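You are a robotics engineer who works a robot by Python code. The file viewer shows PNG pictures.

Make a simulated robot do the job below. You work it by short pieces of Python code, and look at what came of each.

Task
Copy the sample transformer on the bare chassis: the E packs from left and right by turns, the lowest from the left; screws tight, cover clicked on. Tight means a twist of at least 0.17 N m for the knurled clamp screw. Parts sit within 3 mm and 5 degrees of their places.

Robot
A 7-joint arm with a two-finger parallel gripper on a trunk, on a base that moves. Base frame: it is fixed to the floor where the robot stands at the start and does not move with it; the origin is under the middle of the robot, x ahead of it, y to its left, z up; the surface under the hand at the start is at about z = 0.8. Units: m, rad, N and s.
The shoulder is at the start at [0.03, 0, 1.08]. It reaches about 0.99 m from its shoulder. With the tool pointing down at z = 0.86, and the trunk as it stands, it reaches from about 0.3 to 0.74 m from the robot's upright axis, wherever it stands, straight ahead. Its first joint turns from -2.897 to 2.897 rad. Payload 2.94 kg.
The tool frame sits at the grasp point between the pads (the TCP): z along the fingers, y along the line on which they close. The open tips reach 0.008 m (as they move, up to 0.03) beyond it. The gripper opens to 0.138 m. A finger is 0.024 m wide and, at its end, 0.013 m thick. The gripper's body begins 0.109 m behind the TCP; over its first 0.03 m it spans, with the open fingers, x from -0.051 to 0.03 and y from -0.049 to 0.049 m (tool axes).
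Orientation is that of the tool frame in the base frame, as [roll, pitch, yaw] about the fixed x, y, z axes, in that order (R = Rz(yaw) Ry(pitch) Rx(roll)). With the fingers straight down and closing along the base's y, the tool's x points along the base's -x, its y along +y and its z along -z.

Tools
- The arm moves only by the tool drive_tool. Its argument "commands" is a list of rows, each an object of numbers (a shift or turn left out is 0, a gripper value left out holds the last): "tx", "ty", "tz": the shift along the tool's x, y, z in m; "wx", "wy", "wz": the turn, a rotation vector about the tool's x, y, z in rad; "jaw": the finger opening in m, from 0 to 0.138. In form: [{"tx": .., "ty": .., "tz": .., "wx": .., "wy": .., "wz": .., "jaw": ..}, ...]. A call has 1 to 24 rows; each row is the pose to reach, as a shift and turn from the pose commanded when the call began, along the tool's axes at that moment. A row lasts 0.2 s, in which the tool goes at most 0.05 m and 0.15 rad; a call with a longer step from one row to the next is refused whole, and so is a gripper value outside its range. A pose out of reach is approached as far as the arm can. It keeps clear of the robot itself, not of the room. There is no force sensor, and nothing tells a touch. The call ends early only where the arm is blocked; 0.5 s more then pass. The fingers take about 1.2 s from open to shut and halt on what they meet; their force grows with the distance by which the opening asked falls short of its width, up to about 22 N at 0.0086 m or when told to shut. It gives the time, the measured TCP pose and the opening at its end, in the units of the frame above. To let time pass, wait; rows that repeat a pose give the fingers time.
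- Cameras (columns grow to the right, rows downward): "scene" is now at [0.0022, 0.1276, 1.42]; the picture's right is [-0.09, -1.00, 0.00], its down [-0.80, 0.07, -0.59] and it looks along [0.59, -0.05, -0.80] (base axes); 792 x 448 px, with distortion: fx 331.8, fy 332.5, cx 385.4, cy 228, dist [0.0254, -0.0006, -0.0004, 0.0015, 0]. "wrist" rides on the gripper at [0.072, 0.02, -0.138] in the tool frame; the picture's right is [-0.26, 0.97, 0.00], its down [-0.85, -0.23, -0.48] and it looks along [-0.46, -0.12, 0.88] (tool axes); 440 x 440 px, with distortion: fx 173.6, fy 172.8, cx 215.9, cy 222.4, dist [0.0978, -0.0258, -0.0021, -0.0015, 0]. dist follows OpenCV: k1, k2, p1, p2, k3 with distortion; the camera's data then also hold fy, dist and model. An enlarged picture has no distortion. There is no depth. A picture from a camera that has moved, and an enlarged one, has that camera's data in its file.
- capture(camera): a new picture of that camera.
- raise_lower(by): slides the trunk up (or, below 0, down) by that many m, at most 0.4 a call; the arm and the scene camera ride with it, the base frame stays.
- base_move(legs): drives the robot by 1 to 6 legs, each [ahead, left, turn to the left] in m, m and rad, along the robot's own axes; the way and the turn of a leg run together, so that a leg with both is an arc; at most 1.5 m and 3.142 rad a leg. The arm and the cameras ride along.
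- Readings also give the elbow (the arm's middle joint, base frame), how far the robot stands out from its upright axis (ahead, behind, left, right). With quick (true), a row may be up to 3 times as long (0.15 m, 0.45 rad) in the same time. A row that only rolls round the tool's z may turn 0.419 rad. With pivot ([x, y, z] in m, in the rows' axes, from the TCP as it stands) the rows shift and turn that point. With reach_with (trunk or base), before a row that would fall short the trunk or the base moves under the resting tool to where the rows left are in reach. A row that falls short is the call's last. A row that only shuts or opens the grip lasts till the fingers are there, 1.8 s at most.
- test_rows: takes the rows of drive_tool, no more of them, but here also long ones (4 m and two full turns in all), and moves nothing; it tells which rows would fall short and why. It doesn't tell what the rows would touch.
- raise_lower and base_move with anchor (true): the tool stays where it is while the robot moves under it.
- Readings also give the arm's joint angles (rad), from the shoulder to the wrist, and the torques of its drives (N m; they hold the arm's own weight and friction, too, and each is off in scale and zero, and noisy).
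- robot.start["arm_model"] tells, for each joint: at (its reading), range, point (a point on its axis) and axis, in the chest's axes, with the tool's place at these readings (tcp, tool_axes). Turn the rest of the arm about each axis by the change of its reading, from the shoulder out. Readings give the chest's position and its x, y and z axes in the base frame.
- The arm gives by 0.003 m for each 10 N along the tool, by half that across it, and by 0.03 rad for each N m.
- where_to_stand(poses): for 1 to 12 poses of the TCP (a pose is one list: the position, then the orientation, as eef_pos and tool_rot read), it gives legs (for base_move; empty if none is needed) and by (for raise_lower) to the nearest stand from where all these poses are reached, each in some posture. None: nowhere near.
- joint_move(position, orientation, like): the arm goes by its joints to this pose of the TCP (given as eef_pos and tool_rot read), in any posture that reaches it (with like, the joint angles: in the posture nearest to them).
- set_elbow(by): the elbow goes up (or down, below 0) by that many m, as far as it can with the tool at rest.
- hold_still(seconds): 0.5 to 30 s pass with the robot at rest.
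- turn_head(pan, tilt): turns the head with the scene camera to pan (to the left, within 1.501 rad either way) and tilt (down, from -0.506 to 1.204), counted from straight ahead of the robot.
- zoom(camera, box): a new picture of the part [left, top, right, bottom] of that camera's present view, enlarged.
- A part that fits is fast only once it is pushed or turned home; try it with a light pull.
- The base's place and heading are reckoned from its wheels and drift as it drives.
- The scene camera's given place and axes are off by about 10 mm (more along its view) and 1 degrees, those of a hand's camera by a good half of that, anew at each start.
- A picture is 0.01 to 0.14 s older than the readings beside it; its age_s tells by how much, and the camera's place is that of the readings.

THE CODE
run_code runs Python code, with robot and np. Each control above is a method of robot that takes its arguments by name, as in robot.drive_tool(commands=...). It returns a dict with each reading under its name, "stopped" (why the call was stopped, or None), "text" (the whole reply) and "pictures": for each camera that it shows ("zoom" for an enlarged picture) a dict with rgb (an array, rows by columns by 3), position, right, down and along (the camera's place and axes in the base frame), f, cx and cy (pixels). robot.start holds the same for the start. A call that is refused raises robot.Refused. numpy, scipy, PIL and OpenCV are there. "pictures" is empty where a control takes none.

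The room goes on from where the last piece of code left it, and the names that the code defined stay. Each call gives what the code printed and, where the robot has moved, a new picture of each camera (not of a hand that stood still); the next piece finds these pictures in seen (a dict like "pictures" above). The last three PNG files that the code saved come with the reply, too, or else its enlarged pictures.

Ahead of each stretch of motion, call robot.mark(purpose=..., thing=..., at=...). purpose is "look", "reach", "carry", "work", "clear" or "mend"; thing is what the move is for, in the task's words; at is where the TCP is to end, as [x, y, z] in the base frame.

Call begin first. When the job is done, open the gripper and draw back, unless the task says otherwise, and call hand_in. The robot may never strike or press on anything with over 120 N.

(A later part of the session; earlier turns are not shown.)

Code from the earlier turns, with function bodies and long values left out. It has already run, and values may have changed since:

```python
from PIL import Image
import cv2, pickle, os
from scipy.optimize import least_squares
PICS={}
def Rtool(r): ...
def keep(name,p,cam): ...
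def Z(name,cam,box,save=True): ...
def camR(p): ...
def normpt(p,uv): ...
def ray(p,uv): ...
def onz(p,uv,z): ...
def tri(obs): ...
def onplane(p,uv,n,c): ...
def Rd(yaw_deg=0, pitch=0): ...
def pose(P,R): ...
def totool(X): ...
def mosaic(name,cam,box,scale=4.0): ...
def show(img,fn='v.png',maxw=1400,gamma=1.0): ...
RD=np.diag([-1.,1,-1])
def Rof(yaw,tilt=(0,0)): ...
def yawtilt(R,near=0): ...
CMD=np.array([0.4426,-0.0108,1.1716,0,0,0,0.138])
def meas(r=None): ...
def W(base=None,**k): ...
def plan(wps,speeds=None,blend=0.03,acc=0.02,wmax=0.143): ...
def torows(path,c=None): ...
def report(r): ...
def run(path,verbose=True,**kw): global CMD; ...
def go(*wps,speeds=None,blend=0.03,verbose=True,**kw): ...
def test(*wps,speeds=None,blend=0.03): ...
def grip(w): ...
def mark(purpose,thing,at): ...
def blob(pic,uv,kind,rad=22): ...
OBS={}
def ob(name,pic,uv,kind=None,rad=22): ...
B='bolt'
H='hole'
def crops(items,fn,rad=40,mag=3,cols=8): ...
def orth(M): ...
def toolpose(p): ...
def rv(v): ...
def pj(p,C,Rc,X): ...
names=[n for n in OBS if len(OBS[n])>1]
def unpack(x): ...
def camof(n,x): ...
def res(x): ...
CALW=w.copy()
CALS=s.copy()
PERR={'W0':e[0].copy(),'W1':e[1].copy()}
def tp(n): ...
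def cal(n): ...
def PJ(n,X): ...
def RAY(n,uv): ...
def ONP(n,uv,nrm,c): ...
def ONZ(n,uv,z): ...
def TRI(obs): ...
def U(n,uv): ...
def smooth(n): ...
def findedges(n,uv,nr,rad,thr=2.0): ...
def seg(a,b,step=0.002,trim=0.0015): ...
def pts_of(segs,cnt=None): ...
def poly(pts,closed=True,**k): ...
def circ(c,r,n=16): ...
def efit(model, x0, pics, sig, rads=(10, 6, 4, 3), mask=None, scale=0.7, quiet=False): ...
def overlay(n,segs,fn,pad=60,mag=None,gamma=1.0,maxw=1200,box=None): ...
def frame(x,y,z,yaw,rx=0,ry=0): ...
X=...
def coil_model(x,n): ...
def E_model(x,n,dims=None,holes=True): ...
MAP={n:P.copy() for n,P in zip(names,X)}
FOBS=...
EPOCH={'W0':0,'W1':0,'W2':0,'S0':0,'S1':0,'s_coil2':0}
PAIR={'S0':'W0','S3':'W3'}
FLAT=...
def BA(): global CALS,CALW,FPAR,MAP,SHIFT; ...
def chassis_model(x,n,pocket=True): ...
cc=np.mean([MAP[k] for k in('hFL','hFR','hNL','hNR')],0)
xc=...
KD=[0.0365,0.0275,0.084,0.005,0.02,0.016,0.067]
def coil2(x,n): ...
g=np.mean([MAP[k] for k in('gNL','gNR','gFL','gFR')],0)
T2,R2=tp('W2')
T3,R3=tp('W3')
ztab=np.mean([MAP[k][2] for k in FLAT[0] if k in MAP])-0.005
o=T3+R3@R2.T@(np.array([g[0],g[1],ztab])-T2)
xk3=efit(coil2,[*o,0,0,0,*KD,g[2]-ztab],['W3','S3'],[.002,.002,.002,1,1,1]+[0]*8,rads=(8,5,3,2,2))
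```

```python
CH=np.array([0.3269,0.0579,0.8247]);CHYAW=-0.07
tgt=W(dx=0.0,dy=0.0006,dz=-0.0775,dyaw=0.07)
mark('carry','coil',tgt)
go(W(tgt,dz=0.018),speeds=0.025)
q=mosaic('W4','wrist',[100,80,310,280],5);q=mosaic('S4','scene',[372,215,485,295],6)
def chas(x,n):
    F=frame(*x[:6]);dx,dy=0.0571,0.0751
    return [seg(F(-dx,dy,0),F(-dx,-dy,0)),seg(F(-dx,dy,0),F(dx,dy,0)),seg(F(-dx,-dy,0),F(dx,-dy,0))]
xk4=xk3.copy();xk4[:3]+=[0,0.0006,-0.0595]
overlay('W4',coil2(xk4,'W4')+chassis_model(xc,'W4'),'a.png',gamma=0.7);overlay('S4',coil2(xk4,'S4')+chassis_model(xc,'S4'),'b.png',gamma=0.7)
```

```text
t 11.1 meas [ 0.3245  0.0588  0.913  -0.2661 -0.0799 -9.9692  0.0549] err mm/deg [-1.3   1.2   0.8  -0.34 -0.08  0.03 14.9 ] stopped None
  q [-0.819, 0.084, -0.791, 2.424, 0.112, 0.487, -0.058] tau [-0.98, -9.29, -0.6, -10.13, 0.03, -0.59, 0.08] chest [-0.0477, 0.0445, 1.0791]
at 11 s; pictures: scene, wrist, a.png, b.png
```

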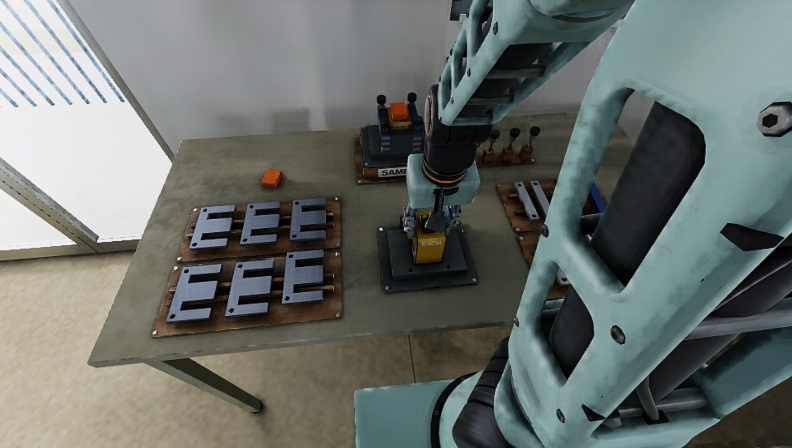

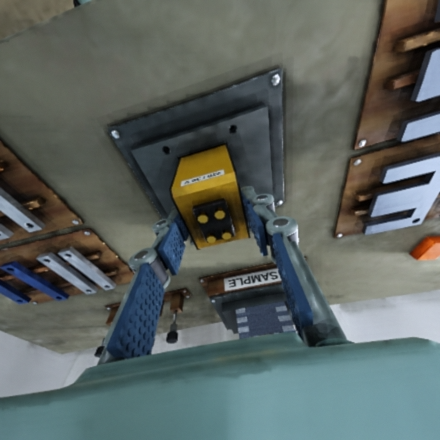

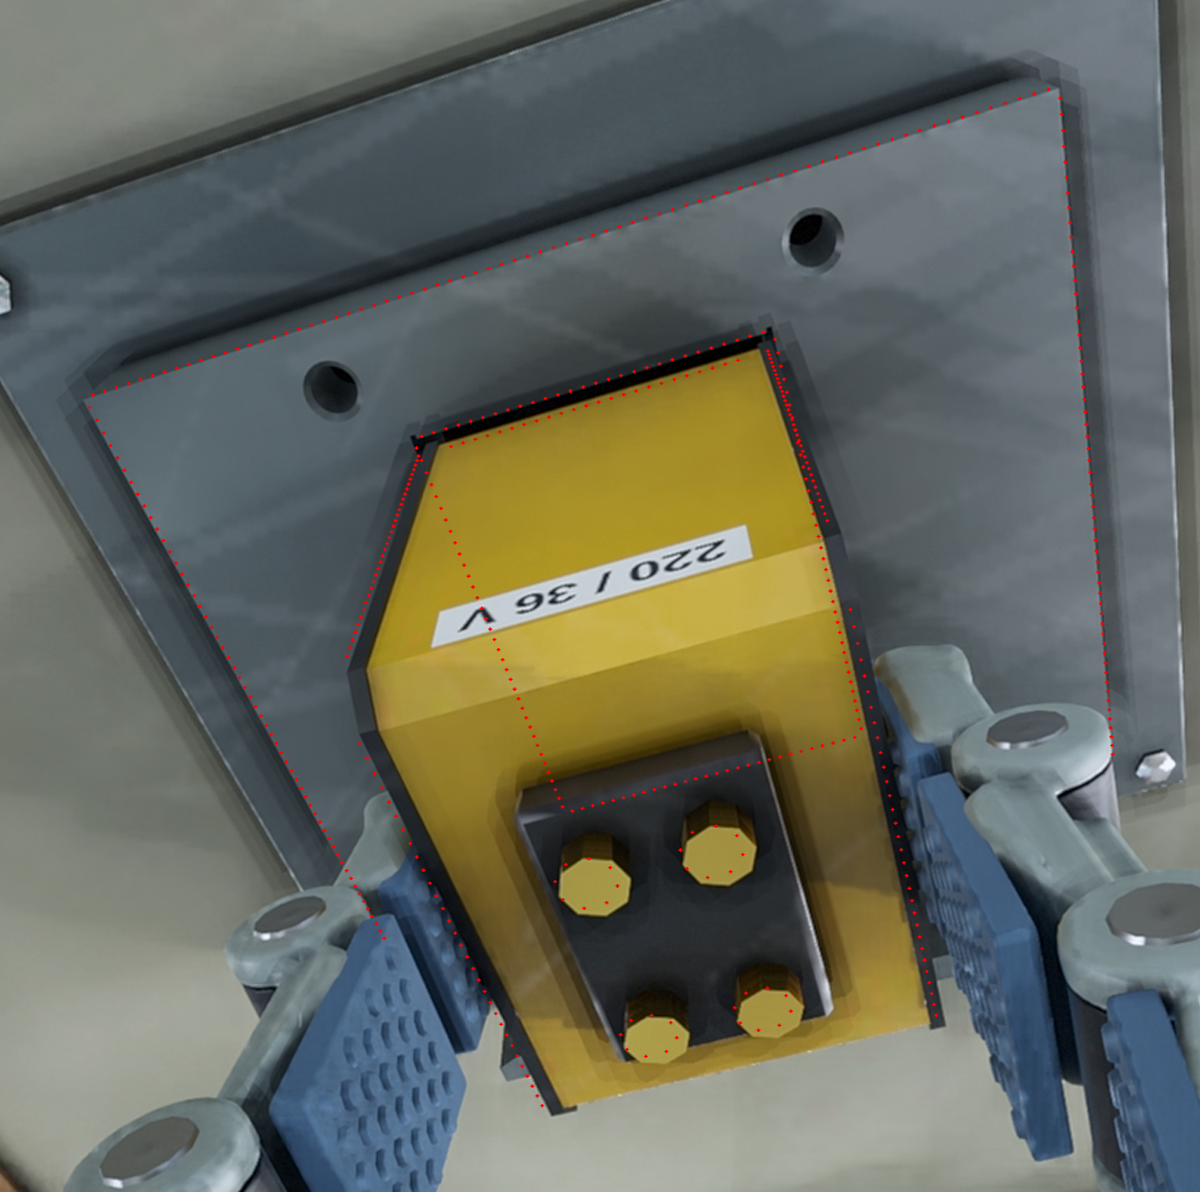

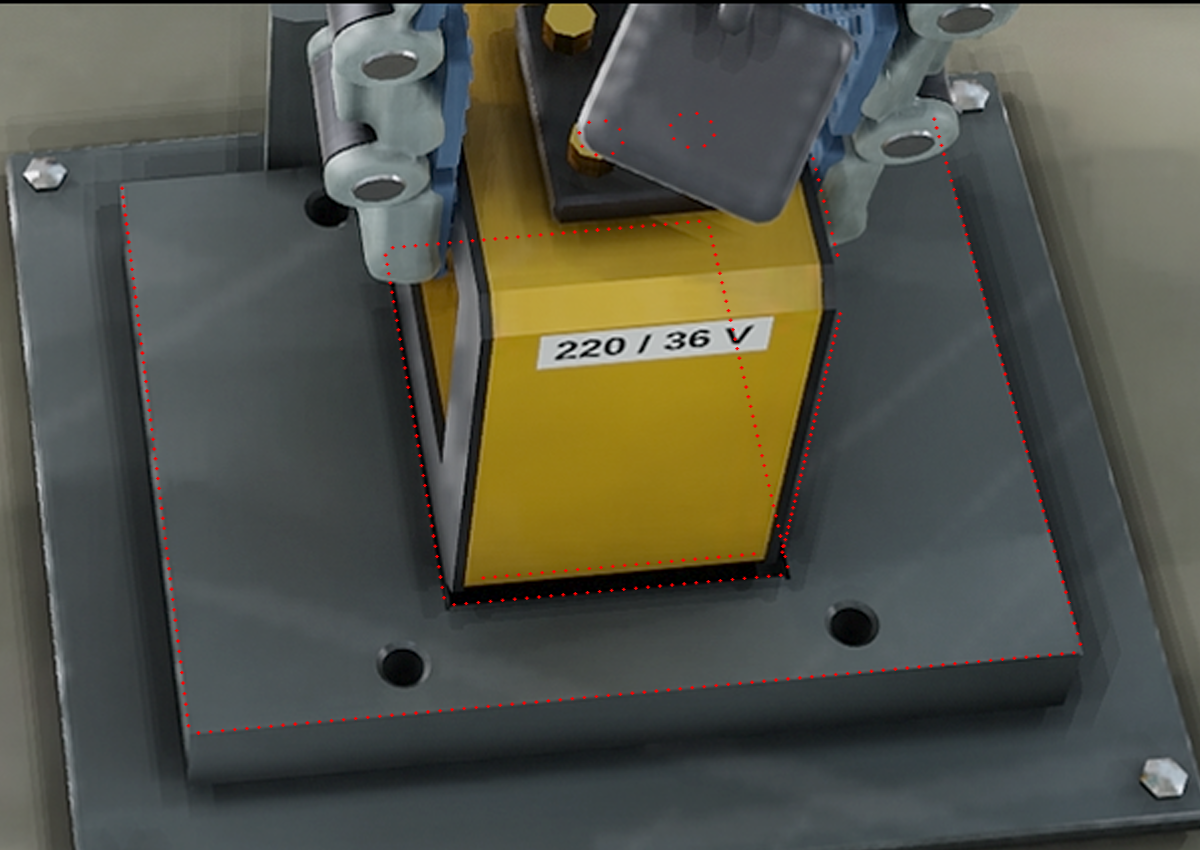

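```python
BOLTS=[k for k in MAP if k[0] in 'ceistk' and k not in('tNL',)]
def findbolt(n,X):
    p=PICS[n];C,Rc=cal(n);d=(X-C)@Rc[:,2]
    if d<0.05: return None
    uv=PJ(n,X)[0];r=0.0045*p['f']/d;rad=int(2.0*r+6);img=p['rgb'];u,v=int(round(uv[0])),int(round(uv[1]))
    if u-rad<0 or v-rad<0 or u+rad>=img.shape[1] or v+rad>=img.shape[0]: return None
    c=cv2.GaussianBlur(img[v-rad:v+rad+1,u-rad:u+rad+1].astype(np.float32),(0,0),0.8)
    if (c.sum(2)<3).any(): return None
    g=c[...,2];border=np.concatenate([g[0],g[-1],g[:,0],g[:,-1]]);bg=np.median(border);hi=np.percentile(g,98)
    if hi-bg<50: return None
    m=g>bg+0.28*(hi-bg);k,lab=cv2.connectedComponents(m.astype(np.uint8));best=None
    for i in range(1,k):
        ys,xs=np.nonzero(lab==i)
        if len(xs)<0.6*r*r or xs.min()==0 or ys.min()==0 or xs.max()==2*rad or ys.max()==2*rad: continue
        h=cv2.convexHull(np.stack([xs,ys],1).astype(np.float32));M=cv2.moments(h)
        if M['m00']<1: continue
        q=np.array([M['m10']/M['m00']+u-rad,M['m01']/M['m00']+v-rad]);dd=np.linalg.norm(q-uv)
        if dd<0.8*r+3 and M['m00']<5.5*r*r and (best is None or dd<best[0]): best=(dd,q,r)
    return best
def fixed_segs(n):
    F=frame(*CH,CHYAW);dx,dy=0.0571,0.0751
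    return [seg(F(-dx,dy,0),F(-dx,-dy,0)),seg(F(-dx,dy,0),F(dx,dy,0)),seg(F(-dx,-dy,0),F(dx,-dy,0))]+EXTRA(n)
EXTRA=lambda n:[]
def reg(n,rads=(7,4,2),verbose=True):
    PERR[n]=np.zeros(6);sg=np.array([0.0006]*3+[0.0012]*3)
    bl=[(k,findbolt(n,MAP[k])) for k in BOLTS];bl=[(k,b) for k,b in bl if b]
    P,T,cn=pts_of(fixed_segs(n));y=np.zeros(6)
    for rad in rads:
        uv=PJ(n,P);t=PJ(n,P+T*1e-4)-uv;t/=np.linalg.norm(t,axis=1)[:,None];nr=np.stack([-t[:,1],t[:,0]],1)
        off,ok=findedges(n,uv,nr,rad);tg=uv+off[:,None]*nr
        def rs(y):
            PERR[n]=y*sg;a=((PJ(n,P)-tg)*nr).sum(1)[ok]
            b=np.concatenate([(PJ(n,MAP[k])[0]-q[1])/(0.4+0.04*q[2]) for k,q in bl]) if bl else np.zeros(0)
            return a,b
        def ff(y):
            a,b=rs(y);c=max(0.7,rad/4)
            return np.concatenate([np.sign(a)*np.sqrt(np.log1p((a/c)**2))*0.35,np.sign(b)*np.sqrt(np.log1p(b**2)),y])
        y=least_squares(ff,y).x;a,b=rs(y)
    if verbose: print(' reg',n,np.round(PERR[n]*1e3,2),'edges',int((np.abs(a)<1).sum()),'/',len(a),'bolts',len(bl),np.round(np.median(np.abs(b)),2) if bl else '')
def truepose(n):
    T,R=tp(n);y,t=yawtilt(R,CMD[3]);return np.array([*T,y,*t,PICS[n]['jaw']])
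reg('W4');reg('S4')
print('true-cmd',truepose('W4')-CMD)
def coil3(x,n):
    F=frame(*x[:6]);a,L,Ht,c,zt,rt,cb=x[6:13];s=[]
    if n[0]=='W':
        for sg in(1,-1):
            s+=[seg(F(-a+c,sg*L,Ht),F(a-c,sg*L,Ht)),seg(F(-a,sg*L,c+0.002),F(-a,sg*L,Ht-c-0.002))]
    else:
        s+=[seg(F(-a,-L,c),F(-a,-L,Ht-c)),seg(F(-a+c,-L,Ht),F(-0.01,-L,Ht))]
    s+=[seg(F(-a+0.0007,-L+0.003,cb),F(-a+0.0007,L-0.003,cb))]
    for gx in(1,-1):
        for gy in(1,-1):
            if n[0]=='W' : s+=circ(F(gx*0.012,gy*0.0071,zt),rt,8)
    return s
xk4=efit(coil3,[0.3268,0.0587,0.8257,-0.1,0,0,0.0365,0.0275,0.084,0.005,0.095,0.0033,0.0035],['W4','S4'],[.002,.002,.002,1,1,1,0,0,0,0,0,0.0003,0.001],rads=(6,4,3,2,2));print(xk4,xk4[:3]-CH)
overlay('W4',coil3(xk4,'W4'),'a.png',gamma=0.7,maxw=800);overlay('S4',coil3(xk4,'S4'),'b.png',gamma=0.7,maxw=800)
```

```text
reg W4 [-0.23  0.21 -0.41  0.17 -0.15  0.34] edges 179 / 184 bolts 2 0.24
 reg S4 [-0.09  0.08  0.08  0.04 -0.24  0.04] edges 163 / 181 bolts 4 0.27
true-cmd [-0.0012  0.0016  0.0012 -0.3237 -0.1458  0.009   0.0149]
  fit [('W4', 166, 154, 0.15), ('S4', 70, 68, 0.1)]
[ 0.3258  0.0591  0.8264 -0.119   0.0162 -0.0035  0.0365  0.0275  0.084   0.005   0.095   0.0038  0.0036] [-0.0011  0.0012  0.0017]
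at 11 s; pictures: a.png, b.png
```

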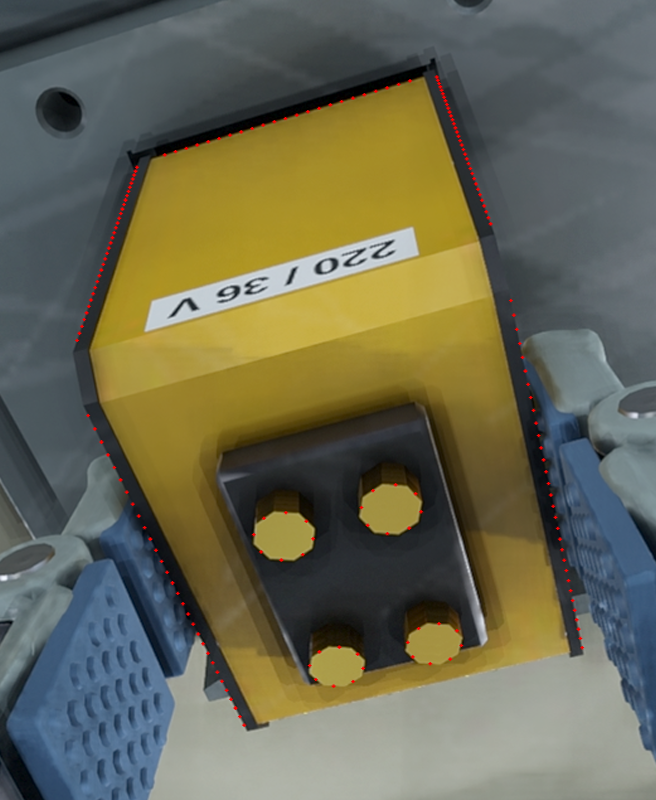

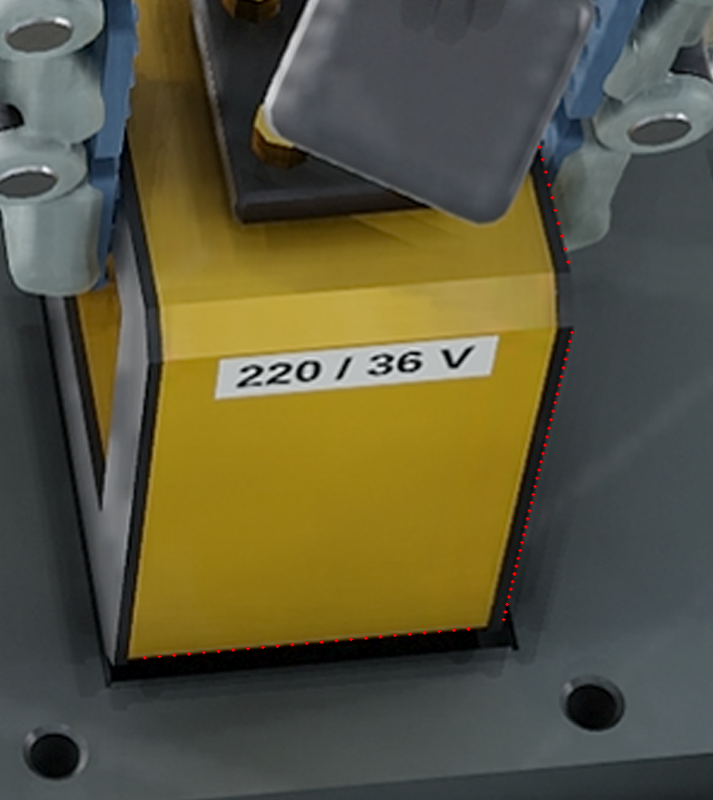

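```python
go(W(dx=0.0010,dy=-0.0012,dz=-0.0025),W(dx=0.0010,dy=-0.0012,dz=-0.019),speeds=[0.004,0.008],blend=0.001)
def both(k,wb=[100,80,310,280],sb=[372,215,485,295],ws=5,ss=6):
    if wb: mosaic('W'+k,'wrist',wb,ws);reg('W'+k);print(' true-cmd',np.round((truepose('W'+k)-CMD)*[1e3,1e3,1e3,1,1,1,1e3],2))
    if sb: mosaic('S'+k,'scene',sb,ss);reg('S'+k)
both('5')
x0=xk4.copy();x0[:3]+=[0.001,-0.0012,-0.019]
def coil4(x,n): return [s for s in coil3(x,n) if min(s[0][2],s[1][2])>CH[2]-0.02 and abs(s[0][2]-s[1][2])>0.01 or s[0][2]>CH[2]+0.01]
above=lambda n,P,uv:P[:,2]>CH[2]+0.002
xk5=efit(coil4,x0,['W5','S5'],[.002,.002,.002,1,1,1]+[0]*7,rads=(6,4,3,2,2),mask=above);print(xk5[:6],xk5[:3]-CH)
overlay('W5',coil4(xk5,'W5'),'a.png',gamma=0.7,maxw=800);overlay('S5',coil4(xk5,'S5'),'b.png',gamma=0.7,maxw=800)
```

```text
t 12.3 meas [ 0.3258  0.0563  0.8949 -0.1515 -0.06   -9.9693  0.0549] err mm/deg [-1.   -0.1   1.7  -0.22 -0.06  0.03 14.9 ] stopped None
  q [-0.764, 0.147, -0.752, 2.438, 0.229, 0.429, -0.171] tau [-0.9, -9.07, -1.2, -8.13, 0.08, -0.61, 0.08] chest [-0.0478, 0.0444, 1.0791]
 reg W5 [ 0.11  0.69  0.06  0.18 -0.07  0.34] edges 175 / 181 bolts 2 0.33
 true-cmd [-1.49  1.35  2.31 -0.25 -0.04 -0.   14.9 ]
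 reg S5 [-0.06  0.08  0.08  0.11 -0.15 -0.12] edges 156 / 184 bolts 3 0.22
  fit [('W5', 138, 127, 0.19), ('S5', 40, 37, 0.29)]
[ 0.3263  0.0579  0.8085 -0.0724  0.1579  0.1304] [-0.0006  0.     -0.0162]
at 12 s; pictures: scene, wrist, a.png, b.png
```

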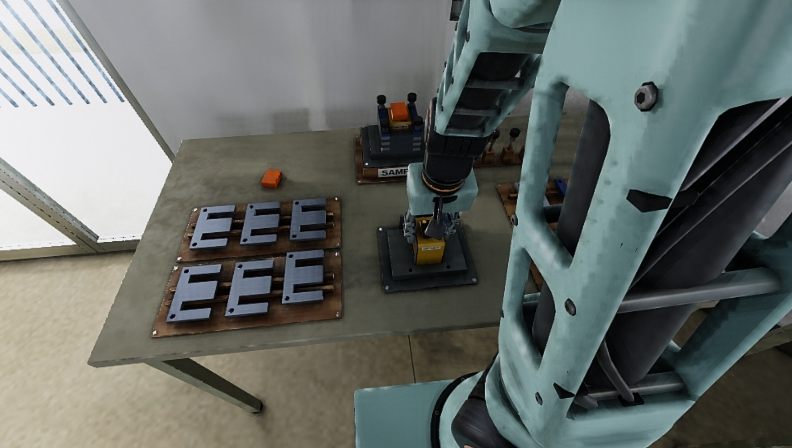

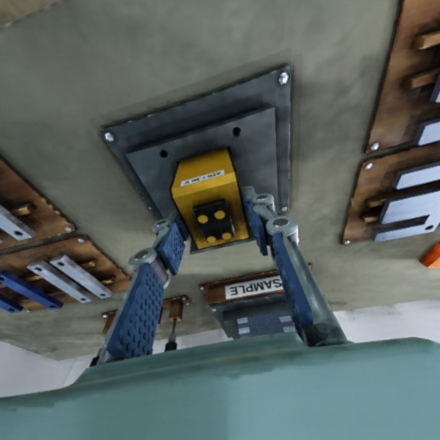

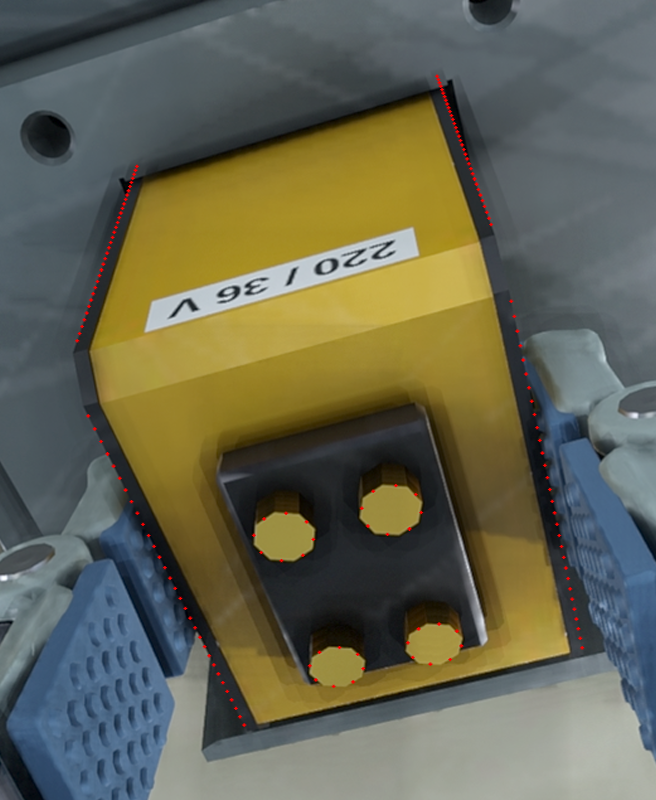

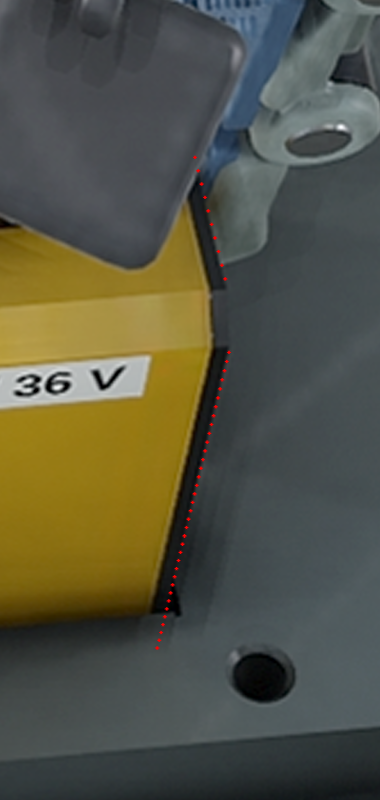

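```python
def toT(n,X):
    T,R=tp(PAIR.get(n,n));return R.T@(X-T)
def fromT(n,P):
    T,R=tp(PAIR.get(n,n));return T+R@np.array(P,float)
def j1z(w): f=FPAR;return f[5]+np.sqrt(f[6]**2-(w/2+f[2]-f[7])**2)-f[6]
def padmodel(x,n):
    w=PICS[n]['jaw'];z=j1z(w)+FPAR[4]+x[0];s=[]
    for sg in(1,-1):
        y=sg*(w/2+x[1])
        s+=[seg(fromT(n,[x[2]-0.009,y,z]),fromT(n,[x[2]+0.009,y,z]),step=0.001,trim=0)]
        s+=[seg(fromT(n,[x[2]-x[3],y,z-0.003]),fromT(n,[x[2]-x[3],y,z-0.028]),step=0.001,trim=0)]
        s+=[seg(fromT(n,[x[2]+x[3],sg*(w/2+0.003),z-0.003]),fromT(n,[x[2]+x[3],sg*(w/2+0.003),z-0.028]),step=0.001,trim=0)]
    return s
xp=[0.036,0.0008,0,0.012]
overlay('W0',padmodel(xp,'W0')[:3],'a.png',pad=80,maxw=700);overlay('W0',padmodel(xp,'W0')[3:],'b.png',pad=80,maxw=700);overlay('S0',padmodel(xp,'S0'),'c.png',pad=50,maxw=1400)
print([ (w_,round(j1z(w_)+FPAR[4]+0.036,4)) for w_ in(0,0.019,0.03,0.055,0.07,0.095,0.114,0.12,0.138)])
EDIM=[0.0571,0.0762,0.0191,0.019,0.038]
def I_model(x,n):
    F=frame(*x[:6]);a,b=0.0571,0.0095
    return poly([F(a,b,0),F(a,-b,0),F(-a,-b,0),F(-a,b,0)])
Is=[]
for (a,b) in [((489,652),(578,869)),((606,641),(707,858)),((727,631),(836,845)),((843,620),(964,832)),((365,359),(434,524)),((445,352),(516,517)),((574,341),(659,503)),((728,356),(801,522))]:
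    A,B_=ONZ('S1',a,0.8245),ONZ('S1',b,0.8245);c=(A+B_)/2
    x=efit(I_model,[*c,np.degrees(np.arctan2(*(A-B_)[[1,0]])),0,0],['S1','W0','S3'],[.002,.002,.002,1,0,0],rads=(3,2,2));Is.append(x);print(x)
Es=[]
for (a,b) in [((470,631),(457,735)),((334,642),(309,747)),((195,653),(159,760)),((444,797),(427,931)),((289,829),(257,968)),((130,843),(82,986))]:
    A,B_=ONZ('S0',U('S0',a),0.8245),ONZ('S0',U('S0',b),0.8245);c=(A+B_)/2+[0,0.0095,0]
    x=efit(E_model,[*c,np.degrees(np.arctan2(*(A-B_)[[1,0]])),0,0],['S0','S3','W0'],[.002,.002,.001,1,0,0],rads=(3,2,2));Es.append(x);print(x)
```

```text
[(0, np.float64(0.0259)), (0.019, np.float64(0.0278)), (0.03, np.float64(0.0282)), (0.055, np.float64(0.0277)), (0.07, np.float64(0.0263)), (0.095, np.float64(0.0219)), (0.114, np.float64(0.0165)), (0.12, np.float64(0.0144)), (0.138, np.float64(0.0063))]
  fit [('S1', 128, 128, 0.16), ('W0', 128, 128, 0.55), ('S3', 128, 128, 0.14)]
[ 0.2766 -0.1974  0.8245 -0.0391  0.      0.    ]
  fit [('S1', 129, 129, 0.16), ('W0', 129, 126, 0.41), ('S3', 129, 129, 0.12)]
[ 0.2765 -0.2474  0.8246 -0.0511  0.      0.    ]
  fit [('S1', 128, 128, 0.16), ('W0', 128, 126, 0.4), ('S3', 128, 128, 0.15)]
[ 0.2764 -0.2975  0.8246 -0.041   0.      0.    ]
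  fit [('S1', 130, 130, 0.14), ('W0', 130, 130, 0.31), ('S3', 110, 110, 0.16)]
[ 0.2764 -0.3476  0.8247 -0.0318  0.      0.    ]
  fit [('S1', 130, 130, 0.13), ('W0', 130, 130, 0.34), ('S3', 130, 130, 0.14)]
[ 0.4367 -0.1975  0.8246 -0.0384  0.      0.    ]
  fit [('S1', 130, 130, 0.15), ('W0', 130, 130, 0.34), ('S3', 130, 130, 0.12)]
[ 0.4365 -0.2349  0.8246 -1.2517  0.      0.    ]
  fit [('S1', 128, 128, 0.14), ('W0', 128, 128, 0.33), ('S3', 128, 128, 0.14)]
[ 0.4365 -0.2976  0.8247 -0.0152  0.      0.    ]
  fit [('S1', 130, 130, 0.14), ('W0', 130, 130, 0.32), ('S3', 130, 129, 0.17)]
[ 0.42   -0.3589  0.8247 -6.6777  0.      0.    ]
  fit [('S0', 279, 278, 0.12), ('S3', 279, 258, 0.16), ('W0', 279, 277, 0.33)]
[ 0.4374  0.3456  0.8245 -0.0788  0.      0.    ]
  fit [('S0', 280, 280, 0.1), ('S3', 280, 280, 0.18), ('W0', 280, 280, 0.44)]
[ 0.4375  0.4506  0.8245 -0.1014  0.      0.    ]
  fit [('S0', 278, 278, 0.18), ('S3', 278, 278, 0.17), ('W0', 33, 32, 0.2)]
[ 0.438   0.5558  0.824  -0.1189  0.      0.    ]
  fit [('S0', 281, 281, 0.15), ('S3', 279, 276, 0.13), ('W0', 186, 186, 0.41)]
[ 0.2912  0.3488  0.8246 -0.0178  0.      0.    ]
  fit [('S0', 278, 278, 0.09), ('S3', 278, 276, 0.14), ('W0', 120, 114, 0.42)]
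[ 0.2775  0.4509  0.8245 -0.124   0.      0.    ]
  fit [('S0', 279, 279, 0.15), ('S3', 279, 279, 0.14), ('W0', 0, 0, None)]
[ 0.2778  0.5562  0.8241 -0.1181  0.      0.    ]
at 12 s; pictures: a.png, b.png, c.png
```

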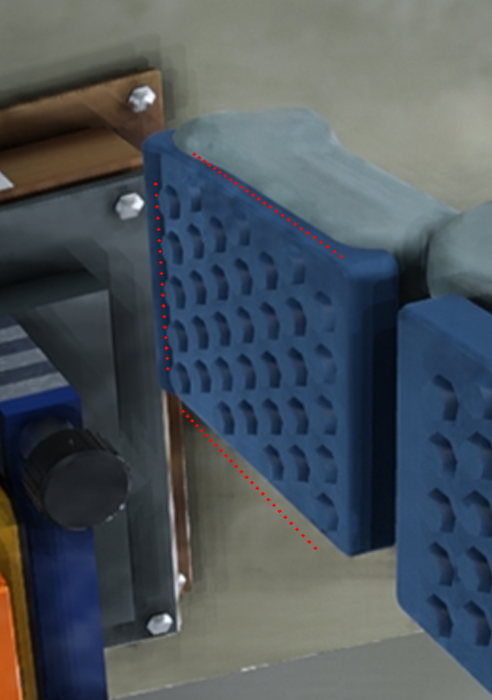

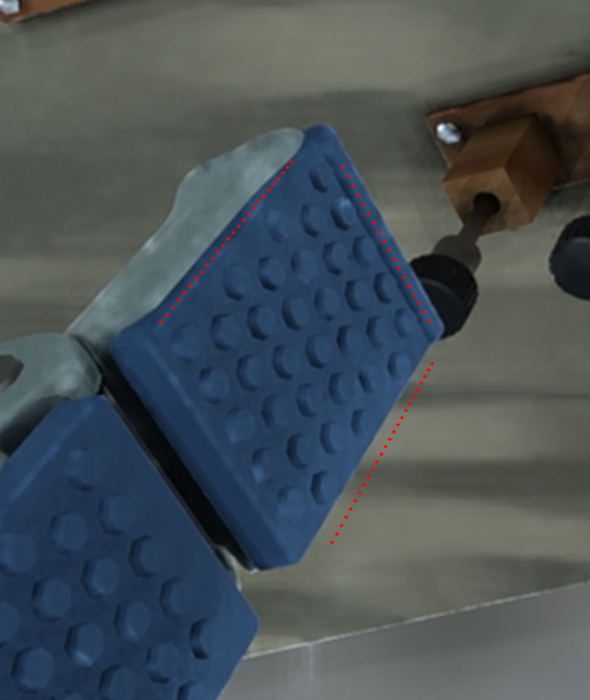

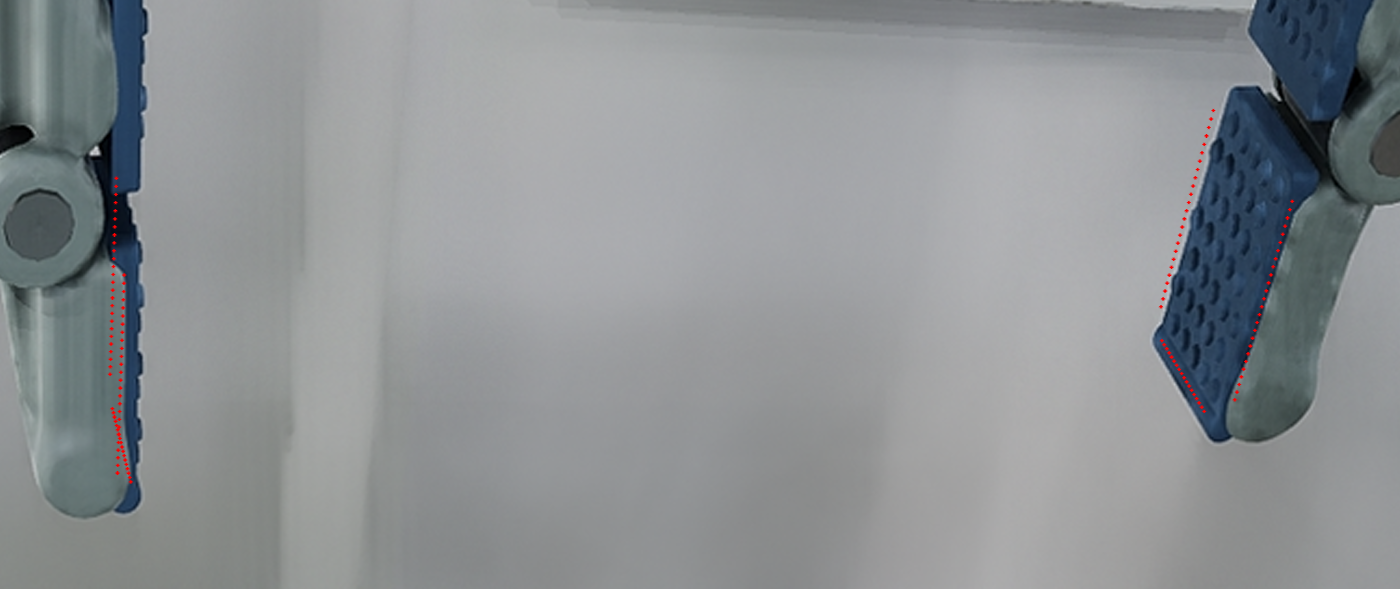

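```python
def ext(w): return j1z(w)+FPAR[4]+0.038
print('W3 true-cmd',truepose('W3')-np.array([0.3258,0.057,0.9717,0,0,-10,0.04]))
CMD[:4]+=[-0.0010,0.0010,0.0006,-0.12]
LOG=[]
ZT=0.8245 # top of packs on the trays
def Igrip(i,jaw=0.031,dy=0):
    F=frame(*Is[i][:4]);p=F(-0.053,dy,0);return W(p=[p[0],p[1],ZT-0.008+0.0012+ext(0.019)],yaw=Is[i][3],tx=0,ty=0,jaw=jaw)
g=Igrip(0)
up=W(dx=-0.009,dz=0.055,jaw=0.07)
wps=[up,W(g,y=-0.12,x=0.26,z=0.945,jaw=0.04),W(g,dz=0.035),g]
test(*wps)
```

```text
W3 true-cmd [-0.0007  0.0004  0.0007 -0.218  -0.0547  0.1291  0.0149]
11 rows: every row is in reach
at 12 s; pictures: scene, wrist
```

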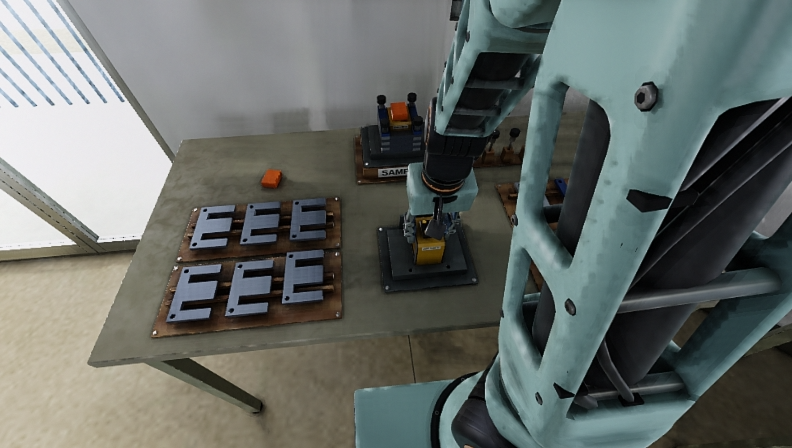

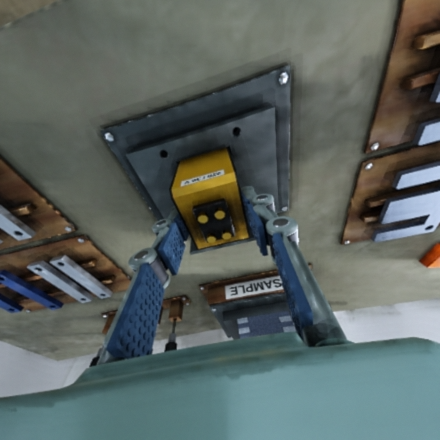

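```python
mark('clear','coil',up)
grip(0.07)
mark('reach','I bar 1',g)
go(*wps,speeds=[0.035,0.047,0.047,0.018],blend=[0.022,0.05,0.02])
mosaic('W6','wrist',[120,90,320,300],5);reg('W6');print(' true-cmd',np.round((truepose('W6')-CMD)*[1e3,1e3,1e3,1,1,1,1e3],2))
show('W6','a.png')
```

```text
t 12.9 meas [ 0.326   0.0572  0.8936 -0.1515 -0.06   -9.9693  0.0699] err mm/deg [ 0.2  -0.2  -0.2  -0.1  -0.06  0.03 -0.1 ] stopped None
  q [-0.759, 0.152, -0.747, 2.438, 0.237, 0.426, -0.18] tau [-0.74, -7.71, -0.81, -6.0, 0.04, -0.32, 0.05] chest [-0.0494, 0.0434, 1.0793]
t 15.5 meas [ 0.2225 -0.199   0.8451 -0.0913  0.0913 -0.0001  0.0313] err mm/deg [-1.1  -1.63 -2.36 -0.05  0.09 -0.    0.3 ] stopped None
  q [0.045, 0.456, -0.838, 2.325, 0.627, 0.595, -1.367] tau [-0.93, -10.73, -2.44, -4.84, 0.13, -0.01, 0.08] chest [-0.0494, 0.0435, 1.0791]
 reg W6 [-0.14 -0.21 -0.07 -0.04  0.02  0.03] edges 0 / 0 bolts 1 0.13
 true-cmd [-1.41 -1.24 -1.53 -0.05  0.04 -0.08  0.3 ]
at 15 s; pictures: scene, wrist, a.png
```

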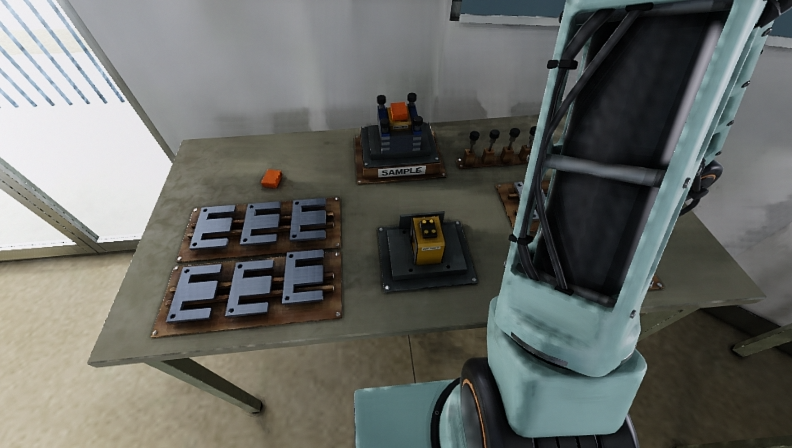

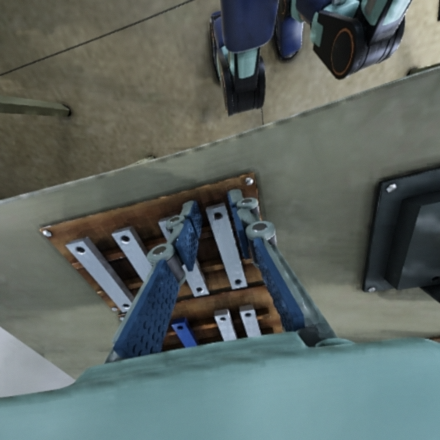

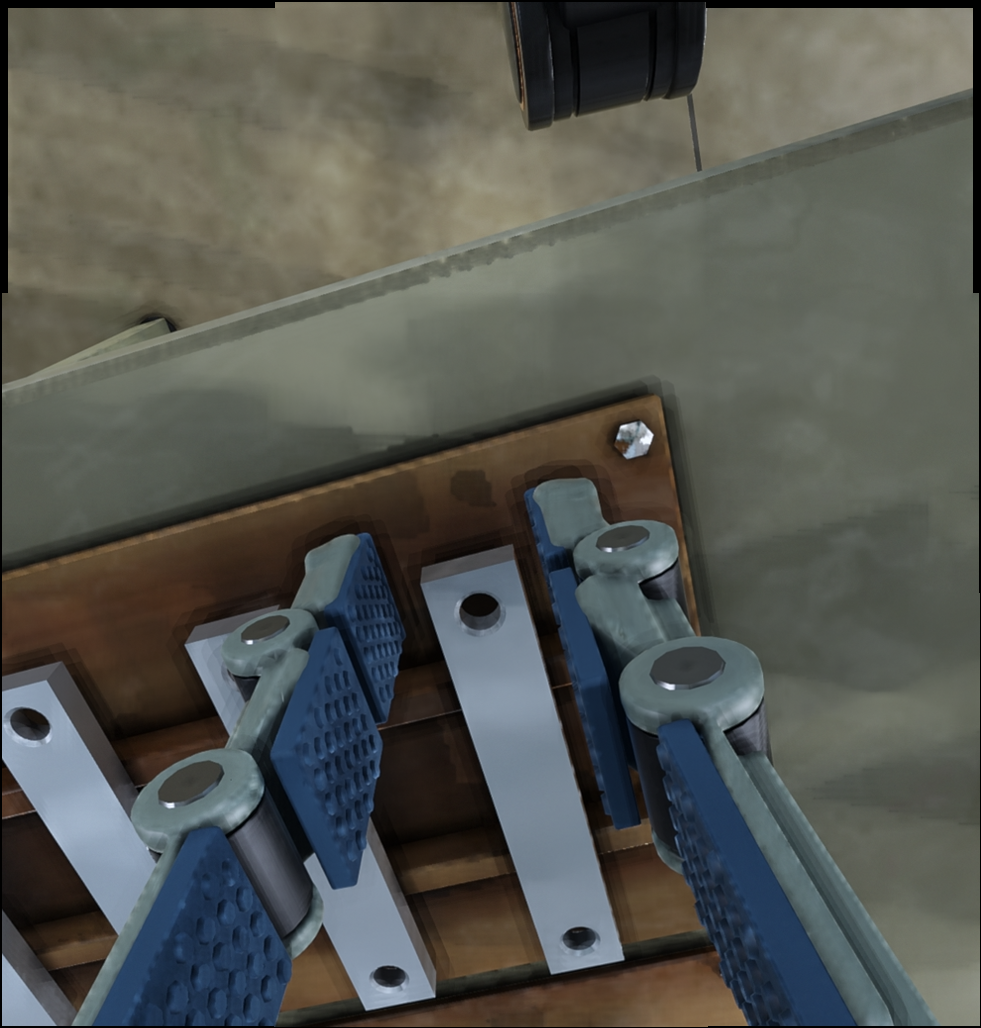

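```python
def vis_box_edges(F,a,b,t,C):
    # top outline of a box plus the bottom edges of the side faces that the camera sees
    s=poly([F(a,b,0),F(a,-b,0),F(-a,-b,0),F(-a,b,0)]);o=F(0,0,0)
    for (p,q,nn) in [((a,b),(a,-b),(1,0)),((-a,b),(-a,-b),(-1,0)),((a,b),(-a,b),(0,1)),((a,-b),(-a,-b),(0,-1))]:
        N=F(*nn,0)-o;m=(F(*p,0)+F(*q,0))/2;v=(C-m)/np.linalg.norm(C-m)
        if v@N>0.12: s.append(seg(F(*p,-t),F(*q,-t)))
    return s
class IM:
    def __init__(s,t=0.008,holes=True): s.t=t;s.cache={};s.holes=holes
    def __call__(s,x,n):
        F=frame(*x[:6]);a,b=0.0570,0.0095
        if n not in s.cache:
            C=cal(n)[0];o=F(0,0,0);k=[]
            for (p,q,nn) in [((a,b),(a,-b),(1,0)),((-a,b),(-a,-b),(-1,0)),((a,b),(-a,b),(0,1)),((a,-b),(-a,-b),(0,-1))]:
                N=F(*nn,0)-o;m=(F(*p,0)+F(*q,0))/2
                if (C-m)@N/np.linalg.norm(C-m)>0.15: k.append((p,q))
            s.cache[n]=k
        out=poly([F(a,b,0),F(a,-b,0),F(-a,-b,0),F(-a,b,0)],step=0.0012,trim=0.001)+[seg(F(*p,-s.t),F(*q,-s.t),step=0.0015) for p,q in s.cache[n]]
        if s.holes:
            for g in(1,-1): out+=circ(F(g*0.0475,0,0),HR)
        return out
HR=0.0047
# occlusion by the fingers
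def finger_boxes(w):
    z1=j1z(w);zt=ext(w);bx=[]
    for sg in(1,-1):
        def yb(a,b): return sorted([sg*(w/2+a),sg*(w/2+b)])
        bx+=[([-0.0115,0.0115],yb(-0.0003,0.006),[z1,zt+0.0005]),([-0.0125,0.0125],yb(0.003,0.019),[z1,zt+0.0005]),([-0.015,0.015],yb(0.005,0.024),[z1+0.031,z1+0.049]),([-0.015,0.015],yb(0.005,0.025),[z1-0.01,z1+0.01])]
        for f in np.linspace(0,1,8)[:-1]:
            y=(w/2+0.0147)*(1-f)+0.033*f;z=z1*(1-f)+(FPAR[5]-FPAR[6])*f
            bx.append(([-0.013,0.013],sorted([sg*(y-0.015),sg*(y+0.009)]),[z-0.011,z]))
    bx.append(([-0.052,0.031],[-0.05,0.05],[-0.19,-0.108]))
    return bx
def hitbox(o,D,b,eps=0.0):
    lo=np.array([v[0] for v in b]);hi=np.array([v[1] for v in b])
    with np.errstate(divide='ignore',invalid='ignore'):
        t1=(lo-o)/D;t2=(hi-o)/D
    tn=np.minimum(t1,t2).max(1);tf=np.maximum(t1,t2).min(1)
    return (tn<tf)&(tn<1-eps)&(tf>0)
OCC=[]  # world boxes that may hide things
def vis(n,P,uv):
    C=cal(n)[0];ok=np.ones(len(P),bool);wn='W'+n[1:] if ('W'+n[1:]) in PICS and n[0]=='S' else n
    if PICS[wn]['cam']=='wrist': T,R=tp(wn)
    else: T,R=PICS[n]['tcp'],PICS[n]['R']
    o=R.T@(C-T);D=(P-C)@R
    bx=finger_boxes(PICS[n]['jaw'])
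    if n[0]=='S': bx+=[([0.05,0.10],[-0.005,0.045],[-0.18,-0.125]),([-0.05,0.05],[-0.05,0.05],[-0.33,-0.19])]
    for b in bx: ok&=~hitbox(o,D,b)
    for b in OCC: ok&=~hitbox(C,P-C,b,0.002)
    img=PICS[n]['rgb'];u=np.clip(uv[:,0].round().astype(int),0,img.shape[1]-1);v=np.clip(uv[:,1].round().astype(int),0,img.shape[0]-1)
    if 'valid' not in PICS[n]: PICS[n]['valid']=cv2.erode(cv2.morphologyEx((img.sum(2)>0).astype(np.uint8),cv2.MORPH_CLOSE,np.ones((3,3))),np.ones((15,15)))>0
    return ok&PICS[n]['valid'][v,u]
def ov(n,segs,fn,**k):
    c,(l,t,mag)=overlay(n,segs[:1],None,box=ovbox(n,segs,k.pop('pad',60)),**k)
    img=PICS[n]['rgb'];g=k.get('gamma',1)
    if g!=1: img=(255*(img/255.)**g).astype(np.uint8)
    c=cv2.warpAffine(img,np.array([[mag,0,-l*mag],[0,mag,-t*mag]],float),c.shape[1::-1],flags=cv2.INTER_CUBIC)
    P,_,_=pts_of(segs);uv=PJ(n,P);ok=vis(n,P,uv)
    for q in (uv[ok]-[l,t])*mag: cv2.circle(c,(int(round(q[0]*8)),int(round(q[1]*8))),7,(255,0,0),-1,cv2.LINE_AA,3)
    if fn: Image.fromarray(c).save(fn)
    return c
def ovbox(n,segs,pad):
    P,_,_=pts_of(segs);uv=PJ(n,P);img=PICS[n]['rgb']
    l,t=np.maximum(uv.min(0)-pad,0).astype(int);r,b=np.minimum(uv.max(0)+pad,img.shape[1::-1]).astype(int);return l,t,r,b
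m=IM();x=efit(m,Is[0],['W6'],[.002,.002,.002,1,0,0],rads=(8,5,3,2),mask=vis);print(x,x-Is[0])
F=frame(*x[:6]);print('grip pt (bottom) in tool',toT('W6',F(-0.053,0,-0.008)),'tip ext',ext(0.019),'far',toT('W6',F(0.053,0,-0.008)))
ov('W6',m(x,'W6'),'a.png',maxw=1000);
```

```text
fit [('W6', 204, 145, 0.3)]
[ 0.2764 -0.1973  0.8248 -0.0501  0.      0.    ] [-0.0002  0.0001  0.0002 -0.011   0.      0.    ]
grip pt (bottom) in tool [-0.0012  0.0013  0.0292] tip ext 0.029755795824425224 far [-0.1072  0.0014  0.0293]
at 15 s; pictures: a.png
```

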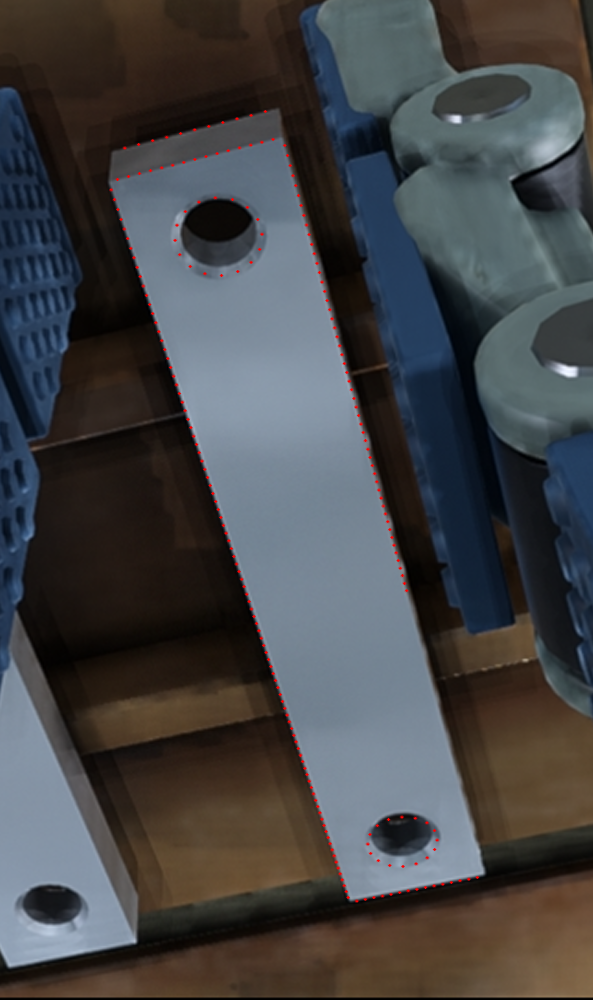

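```python
HR=0.0045
go(W(dx=0.0013,dy=0.0013,dz=0.002,jaw=0.025))
grip(0.005)
mosaic('W7','wrist',[165,170,275,300],5);reg('W7');print(' true-cmd',np.round((truepose('W7')-CMD)*[1e3,1e3,1e3,1,1,1,1e3],2))
m=IM();x=efit(m,x,['W7'],[.002,.002,.002,1,0,0],rads=(8,5,3,2),mask=vis);print(x,x-Is[0])
F=frame(*x[:6]);print('grip pt (bottom) in tool',toT('W7',F(-0.053,0,-0.008)),'tip ext',ext(0.019),'far',toT('W7',F(0.053,0,-0.008)))
ov('W7',m(x,'W7'),'a.png',maxw=1000);
```

```text
t 16.2 meas [ 0.2234 -0.1967  0.8473 -0.0913  0.0913 -0.0001  0.0254] err mm/deg [-1.5  -0.63 -2.16 -0.05  0.09 -0.    0.4 ] stopped None
  q [0.03, 0.45, -0.845, 2.323, 0.616, 0.6, -1.351] tau [-0.24, -9.79, -2.54, -5.31, 0.06, 0.08, 0.01] chest [-0.0493, 0.0435, 1.0791]
t 16.8 meas [ 0.2234 -0.1968  0.8473 -0.0913  0.0913 -0.0001  0.0196] err mm/deg [-1.5  -0.73 -2.16 -0.05  0.09 -0.   14.6 ] stopped None
  q [0.031, 0.45, -0.845, 2.323, 0.618, 0.6, -1.353] tau [-0.17, -10.58, -2.48, -5.03, 0.06, 0.06, 0.03] chest [-0.0493, 0.0434, 1.0791]
 reg W7 [0. 0. 0. 0. 0. 0.] edges 0 / 0 bolts 0 
 true-cmd [-1.03 -0.09 -1.4  -0.06  0.08 -0.03 14.6 ]
  fit [('W7', 128, 122, 0.07)]
[ 0.2765 -0.1965  0.824  -0.2891  0.      0.    ] [-0.0001  0.0009 -0.0005 -0.25    0.      0.    ]
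grip pt (bottom) in tool [ 0.0003 -0.0001  0.032 ] tip ext 0.029755795824425224 far [-0.1057 -0.0005  0.0321]
at 17 s; pictures: scene, wrist, a.png
```

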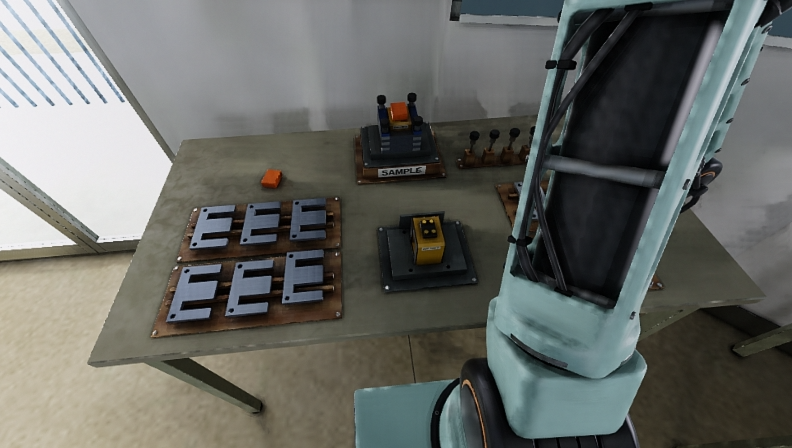

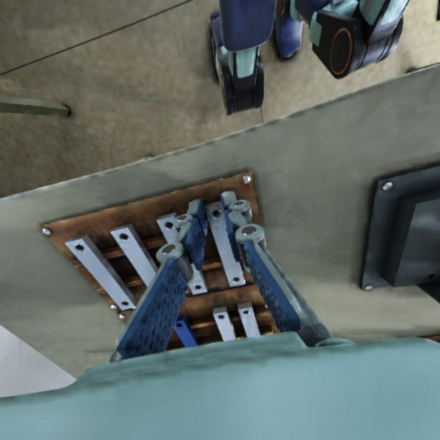

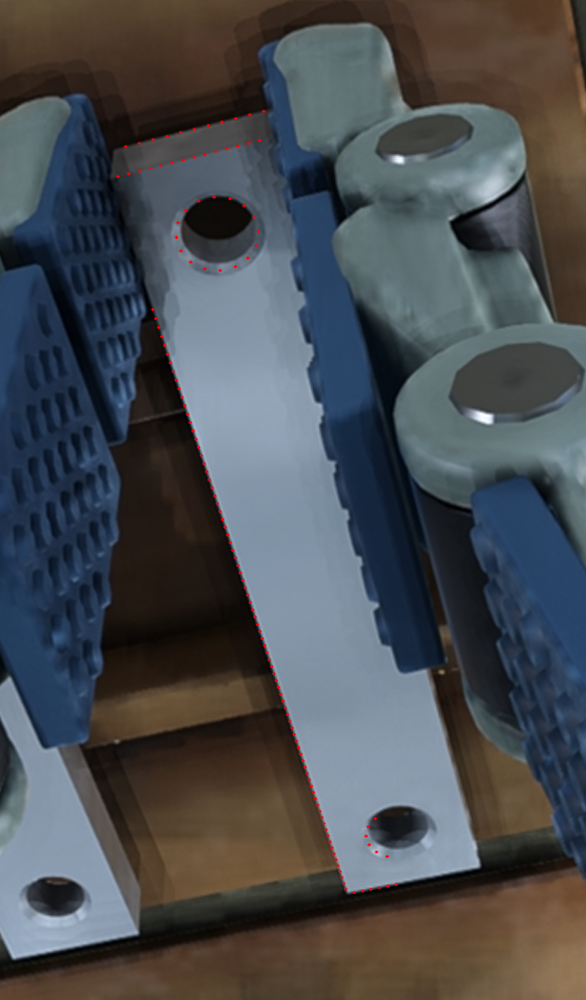

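```python
def Itarget(layer,side): return CH+[0,side*0.038,0.008*layer]
mark('carry','I bar 1',Itarget(1,-1)+[-0.053,0,0.024])
go(W(dz=0.03,dx=0.004,dy=0.004),speeds=0.02)
def held_I(n,x_tool,t=0.008,pics=None,sig=[.001,.001,.001,1,0.3,1.5]):
    # x_tool: bar pose in the tool frame (4x4) as the first guess
    T,R=tp(n);Rw=R@x_tool[:3,:3];o=T+R@x_tool[:3,3];y,tl=yawtilt(Rw@RD,0)
    m=IM(t);x=efit(m,[*o,y,*tl],pics or [n],sig,rads=(10,6,3,2),mask=vis);return x,m
def pose_in_tool(n,x):
    T,R=tp(n);F=frame(*x[:6]);o=F(0,0,0);Rw=np.stack([F(1,0,0)-o,F(0,1,0)-o,F(0,0,1)-o],1)
    M=np.eye(4);M[:3,:3]=R.T@Rw;M[:3,3]=R.T@(o-T);return M
HM=pose_in_tool('W7',x)
mosaic('W8','wrist',[165,170,275,300],5);reg('W8');print(' true-cmd',np.round((truepose('W8')-CMD)*[1e3,1e3,1e3,1,1,1,1e3],2))
x,m=held_I('W8',HM);print(x);F=frame(*x[:6]);print('near',toT('W8',F(-0.053,0,-0.008)),'far',toT('W8',F(0.053,0,-0.008)))
ov('W8',m(x,'W8'),'a.png',maxw=1000);
```

```text
t 17.8 meas [ 0.2284 -0.1938  0.8782 -0.0913  0.0913  0.0572  0.0196] err mm/deg [-0.5  -1.73 -1.26 -0.05  0.09  0.06 14.6 ] stopped None
  q [-0.079, 0.377, -0.939, 2.309, 0.497, 0.668, -1.229] tau [-0.25, -8.96, -2.45, -6.2, 0.13, 0.01, 0.03] chest [-0.0494, 0.0435, 1.0791]
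 reg W8 [0. 0. 0. 0. 0. 0.] edges 0 / 0 bolts 0 
 true-cmd [-0.35  0.01 -1.36 -0.06  0.09  0.07 14.6 ]
  fit [('W8', 126, 120, 0.07)]
[ 0.2811 -0.1924  0.8541 -0.3449  0.0286  0.2877]
near [ 0.0005 -0.      0.0317] far [-0.1055 -0.0005  0.0321]
at 18 s; pictures: scene, wrist, a.png
```

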